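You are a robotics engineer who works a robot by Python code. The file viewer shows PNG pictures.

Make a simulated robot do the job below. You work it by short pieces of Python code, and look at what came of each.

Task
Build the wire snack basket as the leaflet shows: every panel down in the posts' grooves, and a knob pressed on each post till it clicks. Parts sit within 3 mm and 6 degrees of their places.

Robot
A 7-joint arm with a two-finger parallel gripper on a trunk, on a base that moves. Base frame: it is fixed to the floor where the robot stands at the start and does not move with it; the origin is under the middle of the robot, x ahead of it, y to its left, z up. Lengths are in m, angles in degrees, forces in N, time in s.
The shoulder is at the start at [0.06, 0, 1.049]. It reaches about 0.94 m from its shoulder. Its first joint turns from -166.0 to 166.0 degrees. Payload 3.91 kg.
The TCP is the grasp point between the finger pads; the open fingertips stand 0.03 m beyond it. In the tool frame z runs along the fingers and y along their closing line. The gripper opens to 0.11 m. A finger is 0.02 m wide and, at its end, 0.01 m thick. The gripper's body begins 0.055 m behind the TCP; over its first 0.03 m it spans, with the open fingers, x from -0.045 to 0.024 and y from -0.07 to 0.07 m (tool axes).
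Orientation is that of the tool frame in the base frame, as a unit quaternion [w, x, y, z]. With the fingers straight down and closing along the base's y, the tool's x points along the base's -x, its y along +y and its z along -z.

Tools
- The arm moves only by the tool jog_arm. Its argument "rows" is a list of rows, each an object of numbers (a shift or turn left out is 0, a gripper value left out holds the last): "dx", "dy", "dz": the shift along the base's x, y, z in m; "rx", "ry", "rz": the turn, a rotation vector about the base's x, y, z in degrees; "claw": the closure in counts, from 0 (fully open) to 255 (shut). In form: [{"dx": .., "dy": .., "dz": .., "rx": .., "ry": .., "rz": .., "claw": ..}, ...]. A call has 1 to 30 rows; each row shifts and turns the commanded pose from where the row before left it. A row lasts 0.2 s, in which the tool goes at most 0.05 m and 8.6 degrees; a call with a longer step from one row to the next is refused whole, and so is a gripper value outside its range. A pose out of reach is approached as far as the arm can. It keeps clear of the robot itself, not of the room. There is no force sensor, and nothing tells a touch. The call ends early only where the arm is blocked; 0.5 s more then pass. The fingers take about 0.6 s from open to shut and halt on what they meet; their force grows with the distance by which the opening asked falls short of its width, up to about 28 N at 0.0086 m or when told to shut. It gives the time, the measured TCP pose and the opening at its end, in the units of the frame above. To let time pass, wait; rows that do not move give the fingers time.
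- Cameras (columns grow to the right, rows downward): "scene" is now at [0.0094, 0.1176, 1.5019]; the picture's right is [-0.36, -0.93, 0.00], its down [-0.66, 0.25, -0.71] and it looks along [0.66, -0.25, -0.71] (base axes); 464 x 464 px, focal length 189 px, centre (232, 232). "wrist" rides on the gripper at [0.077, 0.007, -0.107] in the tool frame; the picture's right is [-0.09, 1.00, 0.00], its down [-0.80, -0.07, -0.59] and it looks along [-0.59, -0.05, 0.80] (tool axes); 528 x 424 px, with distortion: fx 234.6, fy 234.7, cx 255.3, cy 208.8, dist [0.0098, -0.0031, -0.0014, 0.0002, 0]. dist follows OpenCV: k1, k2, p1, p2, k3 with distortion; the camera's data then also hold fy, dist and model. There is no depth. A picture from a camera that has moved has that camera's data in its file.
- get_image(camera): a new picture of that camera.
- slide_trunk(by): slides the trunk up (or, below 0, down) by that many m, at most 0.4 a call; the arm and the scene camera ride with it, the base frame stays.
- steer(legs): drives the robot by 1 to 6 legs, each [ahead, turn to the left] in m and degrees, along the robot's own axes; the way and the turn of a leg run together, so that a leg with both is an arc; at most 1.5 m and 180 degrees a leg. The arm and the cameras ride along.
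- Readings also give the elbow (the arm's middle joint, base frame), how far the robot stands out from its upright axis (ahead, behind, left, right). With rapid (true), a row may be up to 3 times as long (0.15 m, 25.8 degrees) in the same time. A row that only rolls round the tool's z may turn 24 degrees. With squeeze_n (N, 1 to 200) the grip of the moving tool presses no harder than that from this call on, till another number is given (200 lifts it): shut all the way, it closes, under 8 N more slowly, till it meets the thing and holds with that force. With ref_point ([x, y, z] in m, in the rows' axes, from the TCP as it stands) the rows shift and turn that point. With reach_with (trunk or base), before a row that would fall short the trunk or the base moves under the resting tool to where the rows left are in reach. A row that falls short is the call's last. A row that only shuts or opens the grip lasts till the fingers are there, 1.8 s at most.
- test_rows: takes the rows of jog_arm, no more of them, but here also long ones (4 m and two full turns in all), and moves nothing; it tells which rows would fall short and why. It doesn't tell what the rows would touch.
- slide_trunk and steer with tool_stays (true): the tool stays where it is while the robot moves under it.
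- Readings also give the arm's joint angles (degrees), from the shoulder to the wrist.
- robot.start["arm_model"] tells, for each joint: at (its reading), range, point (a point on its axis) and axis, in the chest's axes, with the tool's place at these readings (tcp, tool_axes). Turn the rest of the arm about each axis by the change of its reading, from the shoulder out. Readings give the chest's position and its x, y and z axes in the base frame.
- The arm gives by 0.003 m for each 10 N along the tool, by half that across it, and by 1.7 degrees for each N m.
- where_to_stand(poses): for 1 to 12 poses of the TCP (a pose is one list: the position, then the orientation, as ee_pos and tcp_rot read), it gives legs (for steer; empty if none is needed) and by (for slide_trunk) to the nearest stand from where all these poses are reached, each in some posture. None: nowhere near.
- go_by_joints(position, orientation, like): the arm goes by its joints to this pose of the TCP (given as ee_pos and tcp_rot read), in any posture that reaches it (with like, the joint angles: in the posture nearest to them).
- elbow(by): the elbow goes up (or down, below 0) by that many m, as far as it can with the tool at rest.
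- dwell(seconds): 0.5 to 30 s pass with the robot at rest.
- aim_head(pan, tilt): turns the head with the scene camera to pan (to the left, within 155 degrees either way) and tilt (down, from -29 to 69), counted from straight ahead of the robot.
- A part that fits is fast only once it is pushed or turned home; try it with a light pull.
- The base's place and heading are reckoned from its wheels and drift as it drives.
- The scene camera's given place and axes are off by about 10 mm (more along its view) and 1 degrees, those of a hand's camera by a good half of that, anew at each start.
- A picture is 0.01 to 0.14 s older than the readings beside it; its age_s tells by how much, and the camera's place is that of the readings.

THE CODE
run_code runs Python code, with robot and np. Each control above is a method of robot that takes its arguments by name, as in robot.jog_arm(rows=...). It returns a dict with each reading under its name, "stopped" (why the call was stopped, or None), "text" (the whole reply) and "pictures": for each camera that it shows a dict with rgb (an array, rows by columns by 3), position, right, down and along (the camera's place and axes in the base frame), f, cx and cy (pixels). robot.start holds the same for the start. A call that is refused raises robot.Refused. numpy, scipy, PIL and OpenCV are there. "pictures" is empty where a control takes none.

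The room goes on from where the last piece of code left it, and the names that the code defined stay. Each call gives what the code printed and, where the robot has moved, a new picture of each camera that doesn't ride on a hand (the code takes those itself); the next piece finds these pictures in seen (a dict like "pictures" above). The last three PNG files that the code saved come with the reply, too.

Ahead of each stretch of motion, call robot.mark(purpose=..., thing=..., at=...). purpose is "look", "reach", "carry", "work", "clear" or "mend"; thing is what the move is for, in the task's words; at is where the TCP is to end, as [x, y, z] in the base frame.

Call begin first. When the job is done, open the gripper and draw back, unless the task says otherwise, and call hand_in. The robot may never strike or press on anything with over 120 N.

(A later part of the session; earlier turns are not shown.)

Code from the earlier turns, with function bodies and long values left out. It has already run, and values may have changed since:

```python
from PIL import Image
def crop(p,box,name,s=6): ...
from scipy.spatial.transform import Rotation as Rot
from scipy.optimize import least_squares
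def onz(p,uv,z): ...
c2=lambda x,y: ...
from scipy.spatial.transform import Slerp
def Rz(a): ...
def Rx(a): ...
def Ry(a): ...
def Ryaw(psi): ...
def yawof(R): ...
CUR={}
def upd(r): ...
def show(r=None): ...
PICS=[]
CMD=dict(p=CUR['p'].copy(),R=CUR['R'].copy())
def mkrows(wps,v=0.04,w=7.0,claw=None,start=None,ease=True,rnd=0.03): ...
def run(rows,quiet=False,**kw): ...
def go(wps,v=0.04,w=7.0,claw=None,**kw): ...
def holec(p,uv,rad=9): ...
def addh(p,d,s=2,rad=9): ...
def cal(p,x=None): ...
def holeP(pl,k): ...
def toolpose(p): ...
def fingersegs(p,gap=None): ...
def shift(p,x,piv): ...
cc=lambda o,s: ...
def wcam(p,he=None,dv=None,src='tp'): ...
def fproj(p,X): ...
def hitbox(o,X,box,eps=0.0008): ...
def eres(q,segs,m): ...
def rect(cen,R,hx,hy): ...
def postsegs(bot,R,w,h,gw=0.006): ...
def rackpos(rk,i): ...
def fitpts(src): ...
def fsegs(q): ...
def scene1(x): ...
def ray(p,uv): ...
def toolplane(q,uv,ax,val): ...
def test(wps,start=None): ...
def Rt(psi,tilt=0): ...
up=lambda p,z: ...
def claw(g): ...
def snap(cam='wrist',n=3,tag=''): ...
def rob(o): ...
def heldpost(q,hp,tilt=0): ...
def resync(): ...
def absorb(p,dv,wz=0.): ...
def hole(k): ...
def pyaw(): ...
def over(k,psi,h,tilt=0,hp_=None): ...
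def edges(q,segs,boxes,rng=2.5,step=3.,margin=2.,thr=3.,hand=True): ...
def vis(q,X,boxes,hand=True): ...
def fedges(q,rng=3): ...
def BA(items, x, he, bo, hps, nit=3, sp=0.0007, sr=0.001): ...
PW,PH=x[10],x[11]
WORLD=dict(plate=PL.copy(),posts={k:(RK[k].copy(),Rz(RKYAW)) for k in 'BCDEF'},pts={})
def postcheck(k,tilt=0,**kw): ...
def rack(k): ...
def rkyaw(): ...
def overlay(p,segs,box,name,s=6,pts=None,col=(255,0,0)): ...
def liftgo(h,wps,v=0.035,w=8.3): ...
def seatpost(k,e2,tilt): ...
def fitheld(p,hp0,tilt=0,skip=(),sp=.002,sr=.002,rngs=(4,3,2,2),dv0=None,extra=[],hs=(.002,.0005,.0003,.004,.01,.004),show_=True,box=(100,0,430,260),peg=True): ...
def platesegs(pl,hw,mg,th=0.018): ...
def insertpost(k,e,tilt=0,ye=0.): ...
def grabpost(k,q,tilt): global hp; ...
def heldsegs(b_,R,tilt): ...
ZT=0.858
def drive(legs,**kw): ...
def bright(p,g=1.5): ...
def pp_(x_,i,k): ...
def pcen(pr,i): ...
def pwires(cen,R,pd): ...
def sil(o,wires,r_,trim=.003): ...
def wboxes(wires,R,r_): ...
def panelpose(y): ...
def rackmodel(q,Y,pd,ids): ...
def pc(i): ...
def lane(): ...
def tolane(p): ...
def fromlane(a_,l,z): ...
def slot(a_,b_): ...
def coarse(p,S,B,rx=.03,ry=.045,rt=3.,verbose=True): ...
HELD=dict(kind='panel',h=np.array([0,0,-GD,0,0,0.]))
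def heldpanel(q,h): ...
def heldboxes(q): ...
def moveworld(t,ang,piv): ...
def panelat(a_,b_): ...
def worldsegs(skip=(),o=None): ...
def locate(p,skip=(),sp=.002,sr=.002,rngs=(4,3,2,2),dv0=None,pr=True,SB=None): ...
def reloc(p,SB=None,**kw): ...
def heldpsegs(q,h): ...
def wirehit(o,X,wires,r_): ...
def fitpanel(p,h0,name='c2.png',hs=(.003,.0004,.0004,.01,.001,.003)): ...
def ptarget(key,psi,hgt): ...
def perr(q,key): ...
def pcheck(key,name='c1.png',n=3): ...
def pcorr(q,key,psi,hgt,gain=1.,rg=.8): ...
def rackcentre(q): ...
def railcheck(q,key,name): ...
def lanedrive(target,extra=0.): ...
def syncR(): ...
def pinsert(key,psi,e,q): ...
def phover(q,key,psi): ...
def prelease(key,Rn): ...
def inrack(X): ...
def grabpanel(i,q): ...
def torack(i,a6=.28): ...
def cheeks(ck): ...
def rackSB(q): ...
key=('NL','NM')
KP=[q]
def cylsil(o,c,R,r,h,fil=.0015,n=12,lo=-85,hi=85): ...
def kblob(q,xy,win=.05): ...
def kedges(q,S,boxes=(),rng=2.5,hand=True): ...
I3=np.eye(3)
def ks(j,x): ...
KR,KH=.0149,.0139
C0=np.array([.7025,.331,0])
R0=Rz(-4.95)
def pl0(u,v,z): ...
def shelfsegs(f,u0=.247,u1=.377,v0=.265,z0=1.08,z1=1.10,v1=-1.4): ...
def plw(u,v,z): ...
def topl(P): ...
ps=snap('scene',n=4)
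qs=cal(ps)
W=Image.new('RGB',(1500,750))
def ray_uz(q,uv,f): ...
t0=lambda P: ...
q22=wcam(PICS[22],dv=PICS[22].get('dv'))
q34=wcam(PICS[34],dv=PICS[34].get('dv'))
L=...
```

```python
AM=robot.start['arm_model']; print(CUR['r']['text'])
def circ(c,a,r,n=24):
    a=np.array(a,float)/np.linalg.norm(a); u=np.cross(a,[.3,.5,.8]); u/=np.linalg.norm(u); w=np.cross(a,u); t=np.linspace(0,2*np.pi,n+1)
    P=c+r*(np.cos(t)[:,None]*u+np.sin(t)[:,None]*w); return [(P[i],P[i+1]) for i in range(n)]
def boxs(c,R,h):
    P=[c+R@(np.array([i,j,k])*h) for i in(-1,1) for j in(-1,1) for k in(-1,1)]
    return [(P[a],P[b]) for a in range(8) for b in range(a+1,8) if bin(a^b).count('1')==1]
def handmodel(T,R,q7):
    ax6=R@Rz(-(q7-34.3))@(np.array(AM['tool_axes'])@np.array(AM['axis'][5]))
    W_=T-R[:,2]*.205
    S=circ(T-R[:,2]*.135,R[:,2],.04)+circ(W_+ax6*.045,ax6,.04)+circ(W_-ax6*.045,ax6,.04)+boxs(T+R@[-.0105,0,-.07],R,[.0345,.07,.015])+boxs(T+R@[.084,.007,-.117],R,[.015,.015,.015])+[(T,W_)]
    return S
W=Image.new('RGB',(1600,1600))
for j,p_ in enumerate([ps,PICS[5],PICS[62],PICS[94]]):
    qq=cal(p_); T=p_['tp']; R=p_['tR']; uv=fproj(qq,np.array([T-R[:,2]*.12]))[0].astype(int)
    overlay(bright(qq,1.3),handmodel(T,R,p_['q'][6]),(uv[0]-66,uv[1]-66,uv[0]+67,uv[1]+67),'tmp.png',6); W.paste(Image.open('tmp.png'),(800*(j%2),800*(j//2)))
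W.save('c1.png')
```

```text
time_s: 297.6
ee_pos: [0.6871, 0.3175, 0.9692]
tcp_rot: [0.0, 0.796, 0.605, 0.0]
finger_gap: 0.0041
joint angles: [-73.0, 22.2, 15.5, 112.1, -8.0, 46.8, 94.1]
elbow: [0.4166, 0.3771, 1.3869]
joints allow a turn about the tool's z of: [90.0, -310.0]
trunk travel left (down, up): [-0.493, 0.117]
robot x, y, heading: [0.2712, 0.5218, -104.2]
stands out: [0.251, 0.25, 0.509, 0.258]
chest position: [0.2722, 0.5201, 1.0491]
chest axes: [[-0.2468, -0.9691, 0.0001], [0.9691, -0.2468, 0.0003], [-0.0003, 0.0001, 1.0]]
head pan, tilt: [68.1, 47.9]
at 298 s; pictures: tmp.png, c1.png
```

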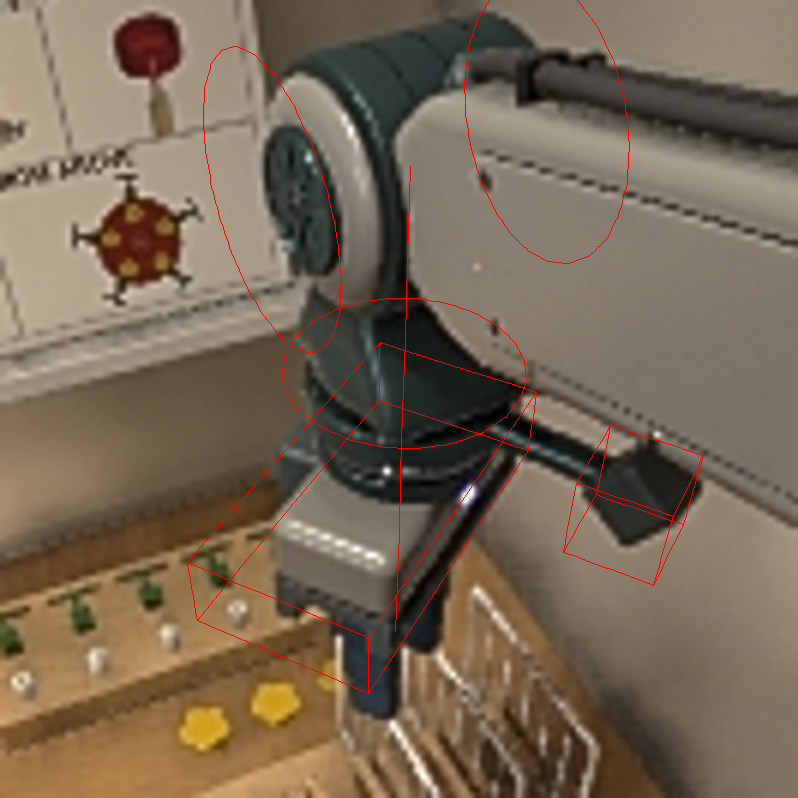

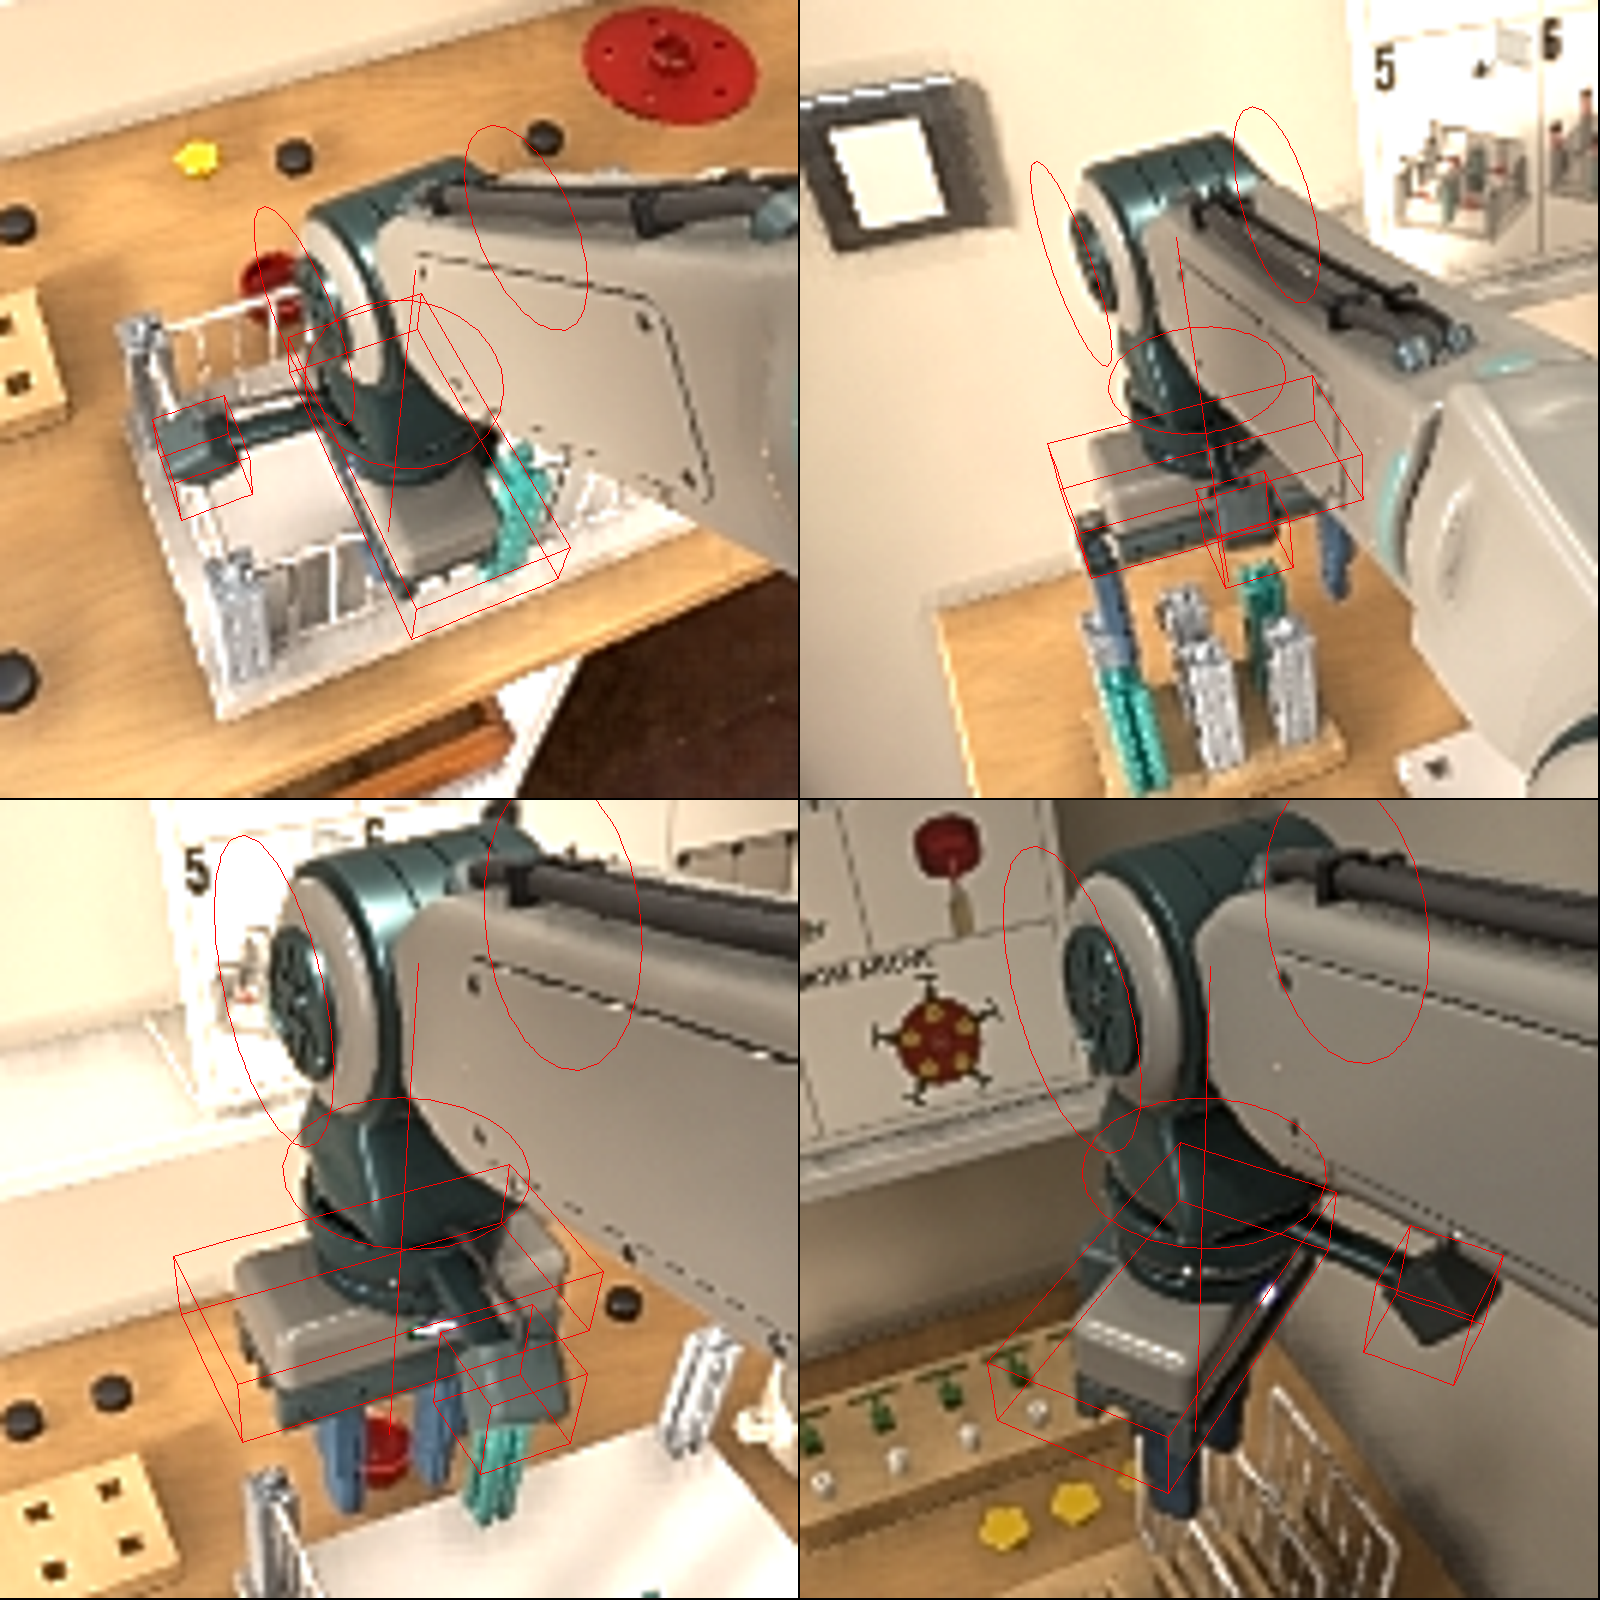

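```python
def kfit(q,xy,free_z=False,boxes=(),hand=True,rngs=(4,3,2,1.5),z=None):
    x=np.r_[xy[:2],ZT if z is None else z]; z0=x[2]
    f=lambda y:cylsil(q['position'],y,I3,KR,KH)
    for rng in rngs:
        m=kedges(q,f(x),boxes,rng=rng,hand=hand)
        so=least_squares(lambda y:np.r_[rob(eres(q,f(y),m)/.5),(y[2]-z0)/(.003 if free_z else .00002)],x,x_scale=.01); x=so.x
    return x,f(x),m
KN={}
for k,(u,v) in {'K2':(.282,.265),'K3':(.272,.205),'K4':(.27,-.015)}.items():
    b_=kblob(KP[0],plw(u,v,0)[:2],.03); X,S,m=kfit(KP[0],b_); print(k,topl(X).round(4),len(m[0])); KN[k]=topl(X)[:2]
for k,i,xy in (('K1',17,(.675,.59)),('K1',18,(.675,.59)),('K1',3,(.675,.59)),('K3',17,(.99,.51)),('K5',13,(.901,.109))):
    qq=wcam(PICS[i],dv=PICS[i].get('dv')); b_=kblob(qq,np.array(xy),.04)
    if b_ is None: print(k,i,None); continue
    X,S,m=kfit(qq,b_); print(k,i,t0(X).round(4),len(m[0])); KN.setdefault(k,t0(X)[:2])
for nm,uv in (('K1',(307,862)),('K2',(235,505)),('K3',(312,482)),('K4',(545,425)),('K5',(753,410)),('flower',(465,428)),('cap',(530,535)),('lid',(860,352))):
    print(nm,topl(onz(qs,(120+uv[0]/5-.5,140+uv[1]/5-.5),ZT+.007)).round(3))
def gridbox(lo,hi,d=.012):
    ax=[np.linspace(l,h,max(2,int(np.ceil((h-l)/d))+1)) for l,h in zip(lo,hi)]; return np.array(np.meshgrid(*ax)).reshape(3,-1).T
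def sph(n=200):
    i=np.arange(n)+.5; ph=np.arccos(1-2*i/n); th=np.pi*(1+5**.5)*i; return np.c_[np.cos(th)*np.sin(ph),np.sin(th)*np.sin(ph),np.cos(ph)]
def handpts(gap=.05):
    t=np.linspace(0,2*np.pi,20,endpoint=False)
    return {'finger':np.r_[gridbox((-.01,gap/2,-.055),(.01,gap/2+.012,.03)),gridbox((-.01,-gap/2-.012,-.055),(.01,-gap/2,.03))],
     'body':np.r_[gridbox((-.025,-.06,-.11),(.024,.06,-.055)),gridbox((-.045,-.04,-.115),(0,.04,-.055))],
     'flange':np.array([[.038*np.cos(a),.038*np.sin(a),z] for a in t for z in np.linspace(-.19,-.11,8)]),
     'wrist':sph()*.048+[0,0,-.205],'cam':np.r_[gridbox((.069,-.008,-.132),(.099,.022,-.102),.01),gridbox((.03,0,-.135),(.07,.014,-.12))]}
def obst():
    O={'shelf':((.243,-3,1.086),(.4,.272,1.11)),'leaf':((.255,-3,1.1),(.4,.14,1.16)),'leaf2':((.27,-3,1.16),(.4,.14,1.5)),'wall':((.37,-3,0),(.5,3,2)),'rack':((.115,.19,0),(.225,.36,ZT+.022))}
    for k in WORLD['posts']:
        c=topl(hole(k)); w=.015 if k in DONE else .012; O[k]=((c[0]-w,c[1]-w,0),(c[0]+w,c[1]+w,.997 if k in DONE else .992))
    O['basket']=((-.078,-.153,0),(.078,.153,.981)); O['bowl']=((-.03,-.33,0),(.13,-.17,ZT+.05))
    return O
DONE={}
def clear(poses,gap=.05,pr=True,skip=()):
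    H=handpts(gap); O=obst(); Rp=Rz(pyaw()).T; res={}
    for n_,(P,R) in enumerate(poses):
        T=topl(P); RR=Rp@R
        for hk,X in H.items():
            Y=T+X@RR.T
            for ok_,(lo,hi) in O.items():
                if ok_ in skip: continue
                d=np.linalg.norm(np.maximum(np.maximum(np.array(lo)-Y,Y-np.array(hi)),0),axis=1).min()
                if d<res.get((hk,ok_),(9,))[0]: res[(hk,ok_)]=(round(float(d),3),n_)
    out=sorted(res.items(),key=lambda a:a[1][0])[:5]
    if pr: print(out)
    return out
def dense(wps,start=None,n=8):
    P=[start or (CMD['p'],CMD['R'])]+list(wps); out=[]
    for (a,Ra),(b,Rb) in zip(P[:-1],P[1:]):
        sl=Slerp([0,1],Rot.from_matrix([Ra,Rb])); out+=[(np.array(a)+(np.array(b)-a)*t,sl(t).as_matrix()) for t in np.linspace(0,1,n)]
    return out
def kgrip(X,psi,tilt,lift=.0015):
    """TCP pose to grip the knob whose underside's middle is X"""
    R=Rt(pyaw()+psi,tilt); s_,c_=np.sin(np.radians(tilt)),np.cos(np.radians(tilt))
    low=np.array([.01 if tilt else 0,0,.03])      # lowest fingertip corner
    xo=min(.004,.01*s_)                           # knob a little toward the low corner
    # knob axis passes through tool point (xo,0,.024)
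    T=np.array(X,float)-R@np.array([xo,0,.024]); T[2]=X[2]+lift-(R@low)[2]
    return T,R
for k,psi_,th in (('K1',-60,0),('K1',-90,0),('K2',10,25),('K2',0,22),('K3',0,25),('K4',0,25),('K4',20,27),('K4',-20,27),('K4',30,30),('K5',0,15),('K5',0,25)):
    T,R=kgrip(plw(*KN[k],ZT),psi_,th); print(k,psi_,th,topl(T).round(3),end=' '); clear([(T,R)])
```

```text
K2 [0.284  0.2653 0.858 ] 28
K3 [0.2849 0.1981 0.858 ] 27
K4 [ 0.2719 -0.0149  0.858 ] 26
K1 17 [-0.0332  0.2707  0.858 ] 28
K1 18 [-0.0334  0.2699  0.858 ] 35
K1 3 [-0.034   0.2694  0.858 ] 26
K3 17 [0.2832 0.1987 0.858 ] 36
K5 13 [ 0.217  -0.2035  0.858 ] 43
K1 [-0.033  0.27   0.865]
K2 [0.287 0.265 0.865]
K3 [0.288 0.198 0.865]
K4 [ 0.276 -0.016  0.865]
K5 [ 0.221 -0.204  0.865]
flower [0.3   0.054 0.865]
cap [0.162 0.042 0.865]
lid [ 0.253 -0.344  0.865]
K1 -60 0 [-0.033  0.271  0.889] [(('body', 'NL'), (0.053, 0)), (('body', 'basket'), (0.059, 0)), (('flange', 'NL'), (0.076, 0)), (('finger', 'NL'), (0.082, 0)), (('flange', 'basket'), (0.082, 0))]
K1 -90 0 [-0.033  0.271  0.889] [(('body', 'NL'), (0.064, 0)), (('body', 'basket'), (0.073, 0)), (('flange', 'NL'), (0.075, 0)), (('flange', 'basket'), (0.082, 0)), (('body', 'FL'), (0.085, 0))]
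K2 10 25 [0.278 0.264 0.891] [(('wrist', 'shelf'), (0.004, 0)), (('flange', 'shelf'), (0.013, 0)), (('finger', 'rack'), (0.037, 0)), (('body', 'rack'), (0.051, 0)), (('cam', 'rack'), (0.062, 0))]
K2 0 22 [0.278 0.265 0.891] [(('wrist', 'shelf'), (0.0, 0)), (('flange', 'shelf'), (0.005, 0)), (('finger', 'rack'), (0.044, 0)), (('body', 'rack'), (0.054, 0)), (('cam', 'rack'), (0.069, 0))]
K3 0 25 [0.278 0.198 0.891] [(('wrist', 'shelf'), (0.005, 0)), (('flange', 'shelf'), (0.013, 0)), (('wrist', 'leaf'), (0.041, 0)), (('finger', 'rack'), (0.043, 0)), (('body', 'rack'), (0.051, 0))]
K4 0 25 [ 0.265 -0.015  0.891] [(('wrist', 'shelf'), (0.018, 0)), (('flange', 'shelf'), (0.024, 0)), (('wrist', 'leaf'), (0.032, 0)), (('cam', 'FM'), (0.033, 0)), (('flange', 'leaf'), (0.041, 0))]
K4 20 27 [ 0.265 -0.017  0.891] [(('wrist', 'shelf'), (0.019, 0)), (('flange', 'shelf'), (0.027, 0)), (('wrist', 'leaf'), (0.034, 0)), (('cam', 'basket'), (0.04, 0)), (('flange', 'leaf'), (0.044, 0))]
K4 -20 27 [ 0.265 -0.012  0.891] [(('wrist', 'shelf'), (0.019, 0)), (('flange', 'shelf'), (0.027, 0)), (('wrist', 'leaf'), (0.034, 0)), (('cam', 'FM'), (0.04, 0)), (('flange', 'leaf'), (0.044, 0))]
K4 30 30 [ 0.265 -0.019  0.89 ] [(('wrist', 'shelf'), (0.022, 0)), (('flange', 'shelf'), (0.031, 0)), (('wrist', 'leaf'), (0.038, 0)), (('cam', 'basket'), (0.044, 0)), (('flange', 'leaf'), (0.048, 0))]
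K5 0 15 [ 0.213 -0.204  0.891] [(('cam', 'FR'), (0.019, 0)), (('cam', 'basket'), (0.03, 0)), (('wrist', 'shelf'), (0.035, 0)), (('flange', 'shelf'), (0.041, 0)), (('wrist', 'leaf'), (0.048, 0))]
K5 0 25 [ 0.21  -0.204  0.891] [(('cam', 'FR'), (0.019, 0)), (('cam', 'basket'), (0.029, 0)), (('cam', 'bowl'), (0.034, 0)), (('body', 'bowl'), (0.042, 0)), (('flange', 'FR'), (0.043, 0))]
at 298 s; pictures: none, as the robot has not moved
```

```python
KN.update(K1=np.array([-.0333,.270]),K3=np.array([.284,.1985]),K2=np.array([.2835,.2653]),K4=np.array([.271,-.015]))
if '_hb' not in globals(): _hb=heldboxes; _ws=worldsegs
def heldboxes(q):
    if HELD['kind']=='knob':
        c=q['T']+q['TR']@HELD['k']; Rk=q['TR']@HELD['kR']
        return [(c+Rk[:,2]*KH/2,Rk,(KR+.001,KR+.001,KH/2+.001))]
    return _hb(q)
def worldsegs(skip=(),o=None):
    S,B=_ws(skip,o)
    for k in DONE: B.append((hole(k)+[0,0,PH+KH/2],Rz(pyaw()),(KR+.001,KR+.001,KH/2)))
    return S,B
def kgrip(X,psi,tilt,lift=.0015):
    """TCP pose to grip the knob whose underside's middle is X"""
    R=Rt(pyaw()+psi,tilt); f_=Rz(pyaw()+psi)@np.array([1.,0,0])
    off=.01-.0057*min(1,tilt/30)                  # knob axis this far beyond the low fingertip corner
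    return np.array(X,float)-f_*off+[0,0,lift]-R@np.array([.01,0,.03]),R
Tg,Rg=kgrip(plw(*KN['K1'],ZT),-60,0); back=Rz(CUR['r']['robot x, y, heading'][2])@np.array([-.11,0,0])
Pn=up(Tg-back,1.055)
robot.mark(purpose='clear',thing='wire panel',at=Pn.tolist())
r=run([dict(dz=.003,claw=claw(0.03)),dict(dz=0.)],quiet=True)
HELD['kind']=None; WORLD['panels'][key]=1
c0=CMD['p']+[0,0,.06]
rows2=mkrows([(Pn,Rg)],v=.03,w=8.3,start=(c0,CMD['R']),claw=claw(.05))
r=run(mkrows([(c0,CMD['R'])],v=0.02,ease=False)+rows2)
p=snap(n=3); q,S,m=locate(p); syncR(); KP.append(q); overlay(q,S,(0,0,528,300),'c1.png',3,pts=m[2])
robot.mark(purpose='reach',thing='knob',at=Tg.tolist())
r=drive([[-.11,0.]])
p=snap(n=3); q=wcam(p); overlay(q,worldsegs()[0]+cylsil(q['position'],plw(*KN['K1'],ZT),I3,KR,KH),(0,0,528,300),'c2.png',3)
```

```text
t 300.5 p [0.7586, 0.385, 1.0548] yaw -75.78 toolz [-0.0012 -0.0016 -1.    ] gap 0.0502 q [-77.4, 23.4, 24.0, 95.4, -10.6, 63.4, 75.8] base [0.2712, 0.5218, -104.2] stopped None
   meas-cmd mm [ 3.7 -7.3 -0.2] deg [-0.09  0.07 -0.27]
n 161 mad px 0.15 vis-read mm [-0.7  1.9  0.4] deg [ 0.06 -0.11  0.06] vis-cmd [ 3.1 -5.4  0.2] sd [0.2  0.19 0.34 1.24 1.32 0.96]
t 301.9 p [0.7868, 0.4931, 1.0545] yaw -76.03 toolz [ 0.0016 -0.0012 -1.    ] gap 0.0502 q [-77.3, 23.4, 23.9, 95.4, -10.5, 63.3, 75.9] base [0.3005, 0.6277, -104.1] stopped None
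   meas-cmd mm [-0.2 -0.8 -0.4] deg [-0.01 -0.14 -0.43]
at 302 s; pictures: scene, c1.png, c2.png
```

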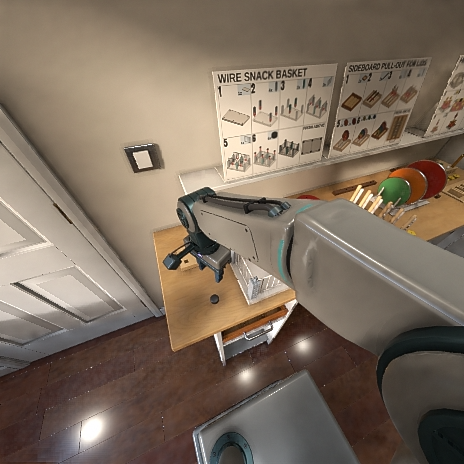

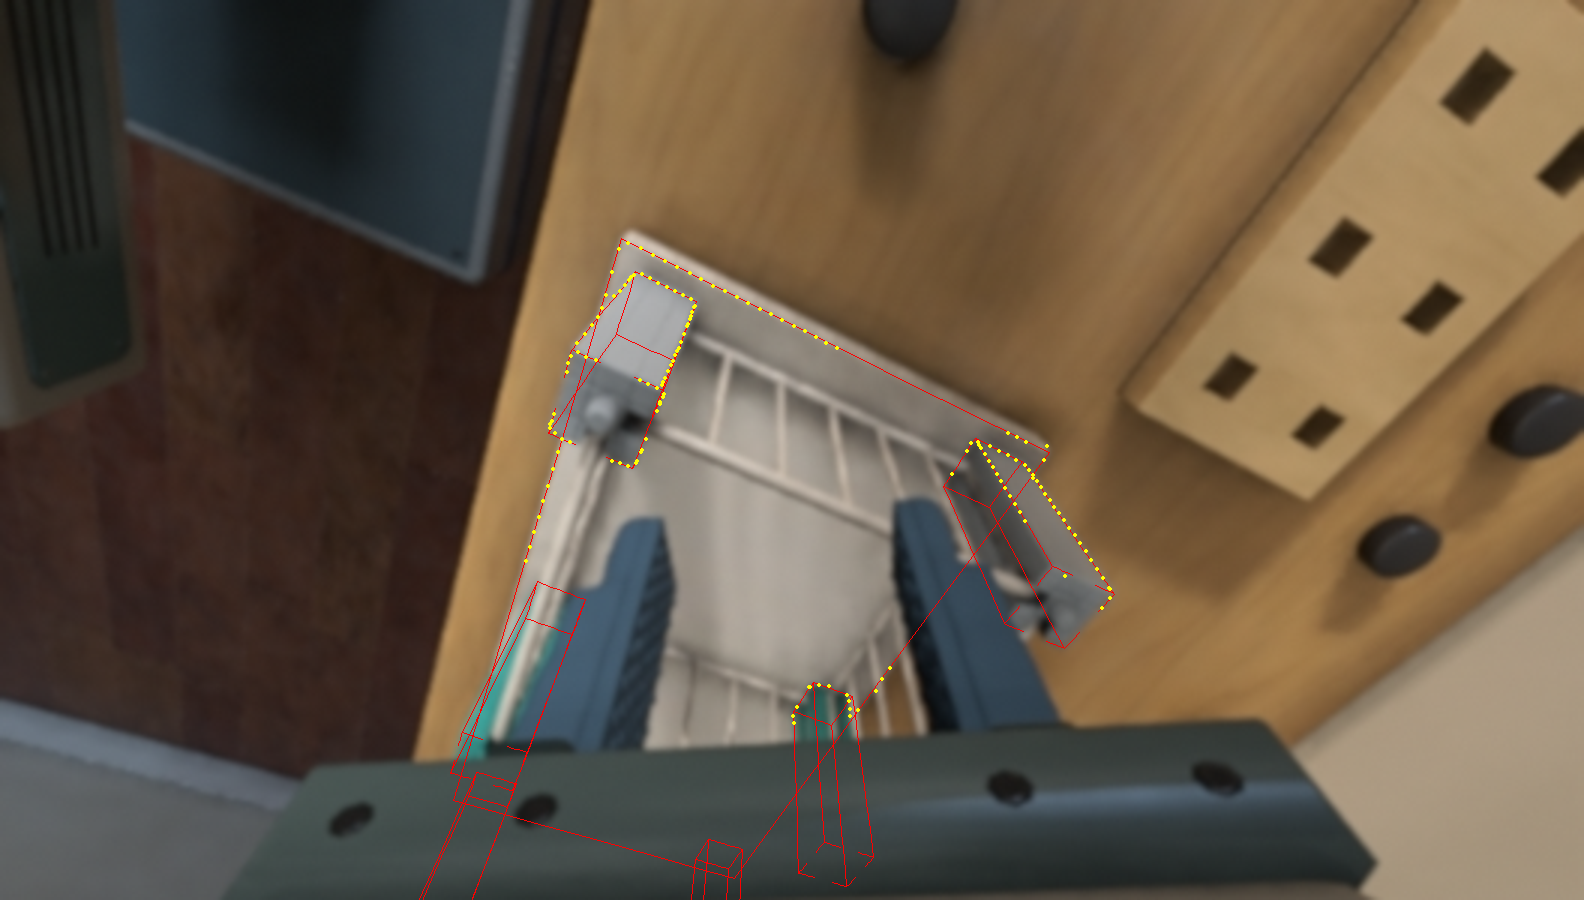

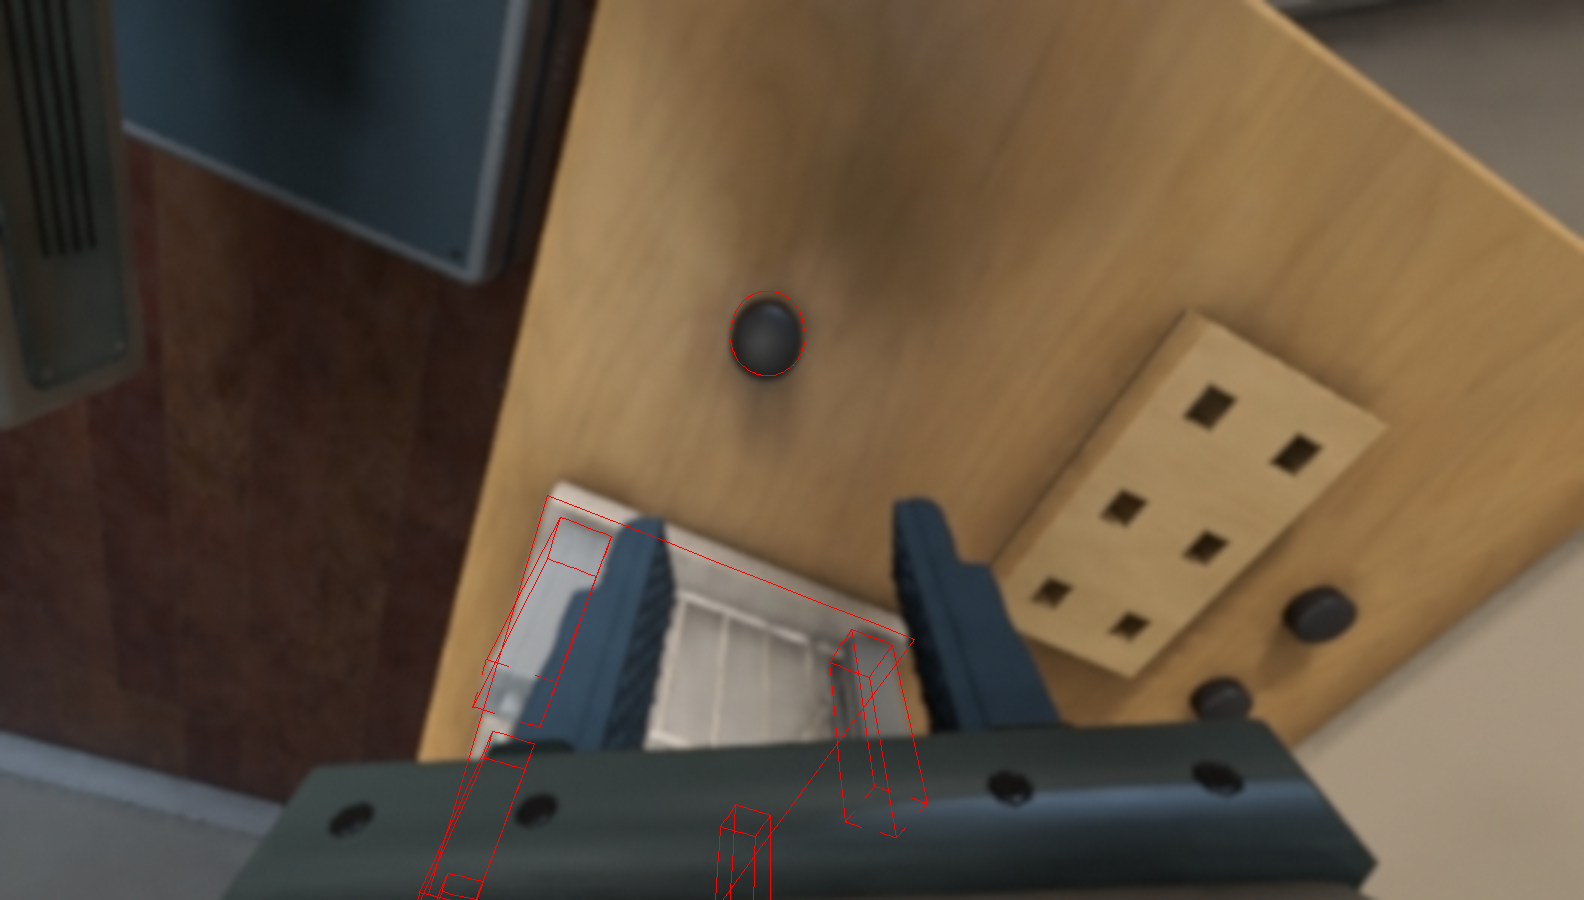

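```python
X,S,m=kfit(q,kblob(q,plw(*KN['K1'],0)[:2],.02)); dX=X-plw(*KN['K1'],ZT); print(dX*1000); moveworld(np.r_[dX[:2],0],0.,X)
def kto(q,X,psi,tilt,h=0.,lift=.002,rg=.8):
    T,R=kgrip(X,psi,tilt,lift); dR=Rot.from_rotvec(Rot.from_matrix(R@q['TR'].T).as_rotvec()*rg).as_matrix()
    return CMD['p']+T+[0,0,h]-q['T'],dR@CMD['R']
def klook(X,name=None,n=3):
    p=snap(n=n); q=wcam(p); b_=kblob(q,X[:2],.012); X1,S,m=kfit(q,X[:2] if b_ is None else b_); X2,S2,m2=kfit(q,X1,free_z=True,rngs=(2,1.5))
    print('knob in tool (table)',(q['TR'].T@(X1-q['T'])*1000).round(2),'(size)',(q['TR'].T@(X2-q['T'])*1000).round(2),'dz',round((X2[2]-ZT)*1000,2),'n',len(m2[0]),'read-cmd',((q['T']-CMD['p'])*1000).round(1))
    if name:
        uv=fproj(q,np.array([X1]))[0].astype(int); overlay(bright(q,1.4),S2,(uv[0]-75,uv[1]-50,uv[0]+75,uv[1]+50),name,7,pts=m2[2])
    return q,X1,X2
r=go([kto(q,X,-60,0,.022)],v=.03)
q,X1,X2=klook(X,'c1.png'); KP.append(q)
```

```text
[-0.1232 -2.2687  0.0003]
t 303.5 p [0.7793, 0.4966, 0.9122] yaw -75.30 toolz [-0.0052 -0.0035 -1.    ] gap 0.0502 q [-80.4, 33.7, 20.3, 105.1, -16.2, 44.1, 80.4] base [0.3005, 0.6277, -104.1] stopped None
   meas-cmd mm [-2.6 -0.9 -0.2] deg [-0.19  0.22 -0.07]
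knob in tool (table) [ 0.44  0.75 54.2 ] (size) [-0.1   0.72 55.34] dz -1.14 n 38 read-cmd [-2.6 -0.9 -0.2]
at 304 s; pictures: scene, c1.png
```

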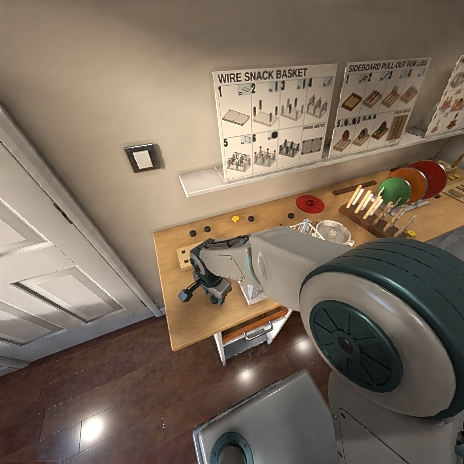

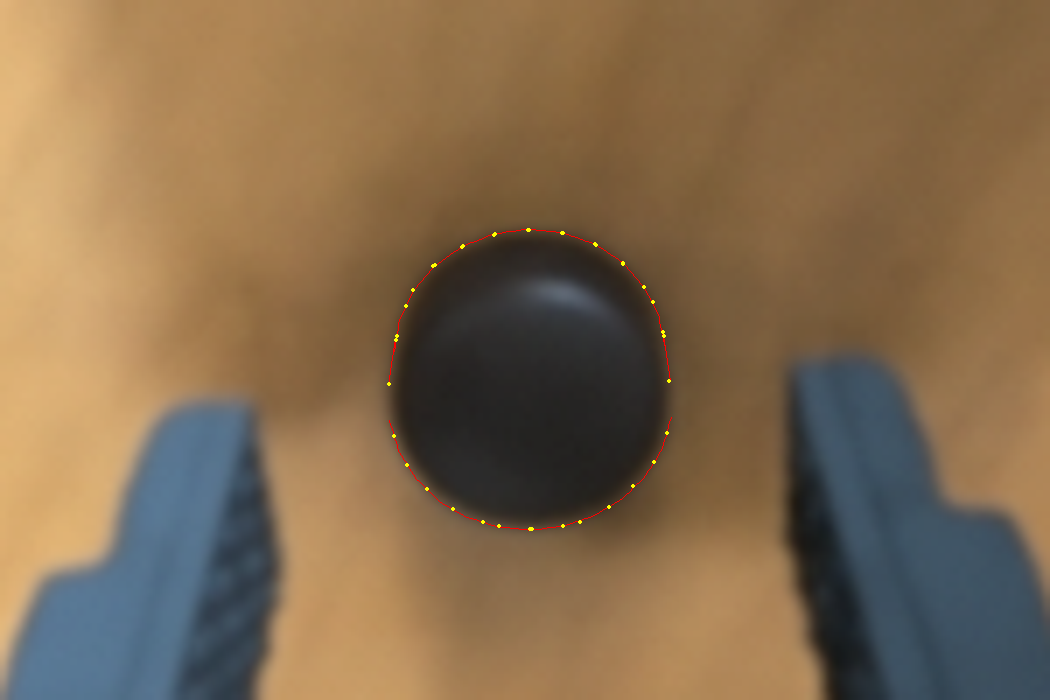

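```python
r=go([kto(q,X2,-60,0,0.,lift=.0017,rg=0)],v=.012)
q,X1,X2=klook(X1,'c1.png',n=4); KP.append(q); qopen=q; hopen=q['TR'].T@(X2-q['T'])
r=run([dict(claw=255)])
p=snap(n=4); q=wcam(p); KP.append(q)
def heldknob(q,h,kR): return q['T']+q['TR']@h,q['TR']@kR
def fitheld(q,h0,kR,name=None,sz=.00003):
    h=h0.copy(); up_=kR[:,2]
    f=lambda y:cylsil(q['position'],*heldknob(q,y,kR),KR,KH,n=24)
    for rng in (3,2,1.5):
        m=kedges(q,f(h),rng=rng)
        so=least_squares(lambda y:np.r_[rob(eres(q,f(y),m)/.5),(y-h0)@up_/sz,(y[1]-h0[1])/.0005],h,x_scale=.01); h=so.x
    e=eres(q,f(h),m); print('held knob',(h*1000).round(2),'n',len(e),'mad %.2f'%np.median(abs(e)))
    if name:
        uv=fproj(q,np.array([heldknob(q,h,kR)[0]]))[0].astype(int); overlay(bright(q,1.4),f(h),(uv[0]-60,uv[1]-45,uv[0]+60,uv[1]+55),name,8,pts=m[2])
    return h
kR=qopen['TR'].T.copy(); h=fitheld(q,hopen*[1,0,1],kR,'c2.png')
```

```text
t 304.3 p [0.7808, 0.4977, 0.8902] yaw -75.46 toolz [-0.0016  0.0012 -1.    ] gap 0.0502 q [-81.1, 36.1, 19.3, 105.6, -17.2, 41.2, 81.2] base [0.3005, 0.6277, -104.1] stopped None
   meas-cmd mm [-1.6  0.3  1.5] deg [ 0.08  0.01 -0.23]
knob in tool (table) [-0.48 -0.34 32.2 ] (size) [-1.06 -0.4  33.25] dz -1.05 n 50 read-cmd [-1.6  0.3  1.5]
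t 304.9 p [0.7809, 0.4978, 0.8902] yaw -75.46 toolz [-0.0016  0.0012 -1.    ] gap 0.0284 q [-81.1, 36.1, 19.3, 105.6, -17.2, 41.2, 81.2] base [0.3005, 0.6277, -104.1] stopped None
   meas-cmd mm [-1.5  0.4  1.5] deg [ 0.08  0.01 -0.23]
held knob [-1.22 -0.06 33.25] n 27 mad 0.09
at 305 s; pictures: scene, c1.png, c2.png
```

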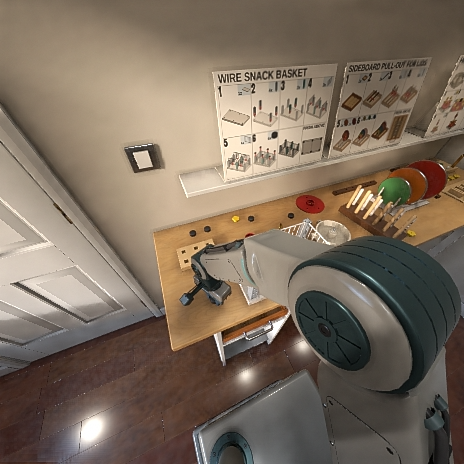

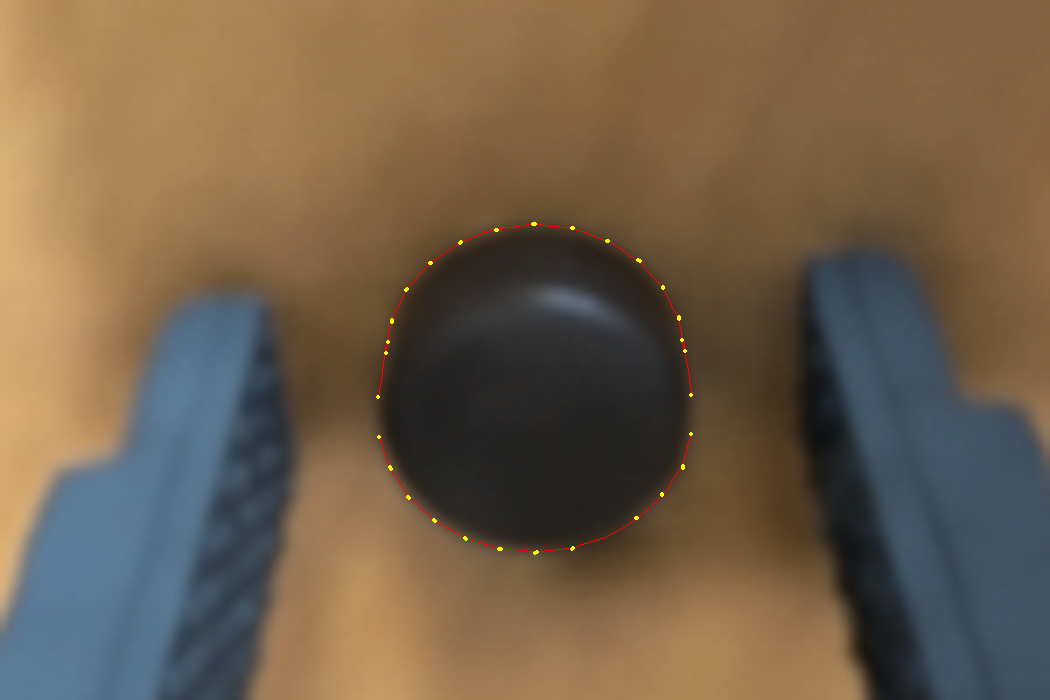

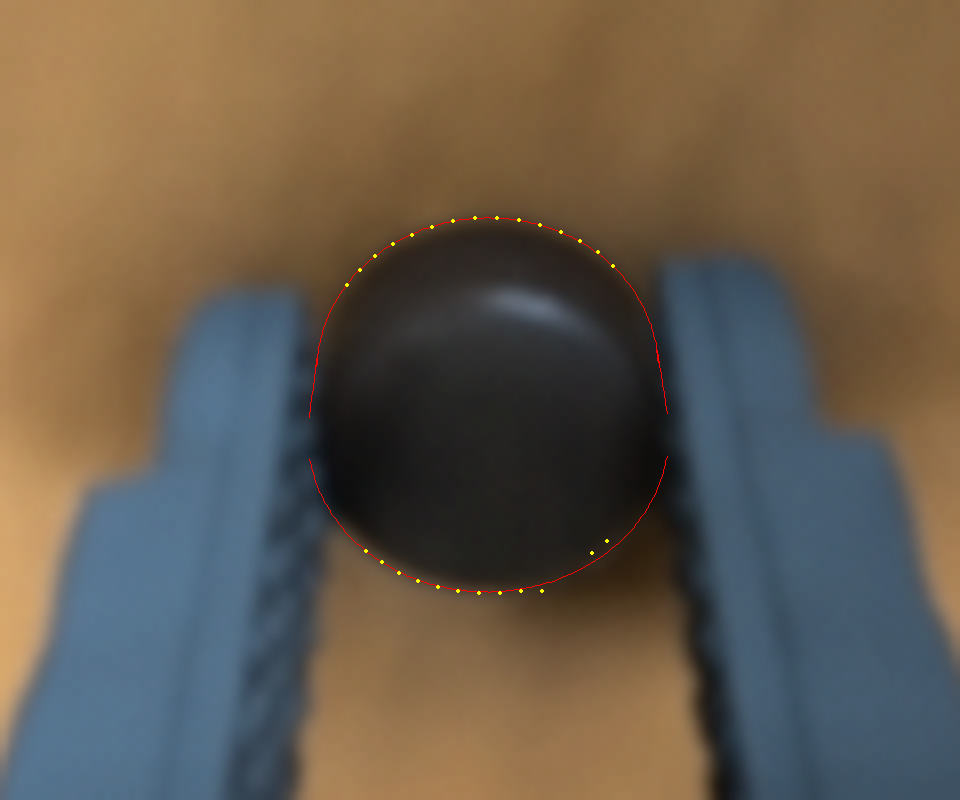

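```python
HELD.update(kind='knob',k=h.copy(),kR=kR)
def posttop(k):
    b_,R=WORLD['posts'][k]; return b_+R[:,2]*PH
def kcorr(q,top,hgt,psi=None,gain=1.,rg=.8):
    """command that puts the held knob's underside hgt above the post's top, knob upright"""
    c,Rk=heldknob(q,HELD['k'],HELD['kR']); rv=np.cross(Rk[:,2],[0,0,1.])*rg; dR=Rot.from_rotvec(rv).as_matrix()
    if psi is not None: dR=Rz(psi)@dR
    d=top+[0,0,hgt]-(q['T']+dR@q['TR']@HELD['k']); d[:2]*=gain
    return CMD['p']+d,dR@CMD['R']
k='NL'; P,R=kcorr(q,posttop(k),.044)
robot.mark(purpose='carry',thing='knob',at=(P-[0,0,.044]).tolist())
d=P-CMD['p']; wps=[(CMD['p']+d*[.0,.0,.2],R),(CMD['p']+d*[.25,.25,.72],R),(CMD['p']+d*[.6,.6,1.0],R),(P,R)]
clear(dense(wps),gap=.03)
r=go(wps,v=.03)
p=snap(n=4); q,S,m=reloc(p); KP.append(q)
h=fitheld(q,HELD['k'],HELD['kR'])
def pinsegs(q,top,R,r=.0035,h=.010): return cylsil(q['position'],top,R,r,h,fil=.0005,n=6)
overlay(q,S+pinsegs(q,posttop(k),I3),(170,20,340,220),'c1.png',7,pts=m[2]); crop(p,(205,90,305,190),'c2.png',10)
```

```text
[(('finger', 'NL'), (0.035, 21)), (('body', 'NL'), (0.045, 10)), (('finger', 'basket'), (0.046, 29)), (('body', 'basket'), (0.055, 10)), (('flange', 'NL'), (0.076, 0))]
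t 307.3 p [0.708, 0.3921, 1.0559] yaw -75.37 toolz [-0.0016  0.0012 -1.    ] gap 0.0283 q [-63.5, 16.3, 21.7, 104.8, -6.8, 60.1, 58.9] base [0.3005, 0.6277, -104.1] stopped None
   meas-cmd mm [-2.5 -1.  -1.6] deg [ 0.09 -0.   -0.14]
coarse [ 8.0004 -0.03    0.019  -1.    ]
coarse [14.2777 -0.033   0.018   0.    ]
n 99 mad px 0.52 vis-read mm [-0.9  1.2  1.4] deg [ 0.08  0.08 -0.44] vis-cmd [-3.4  0.2 -0.2] sd [0.23 0.25 0.54 1.71 1.63 1.31]
n 97 mad px 0.44 vis-read mm [-0.1 -0.1  1. ] deg [0.09 0.13 0.  ] vis-cmd [-2.6 -1.  -0.5] sd [0.23 0.25 0.53 1.7  1.59 1.13]
held knob [-1.27 -0.15 33.25] n 24 mad 0.18
at 307 s; pictures: scene, c1.png, c2.png
```

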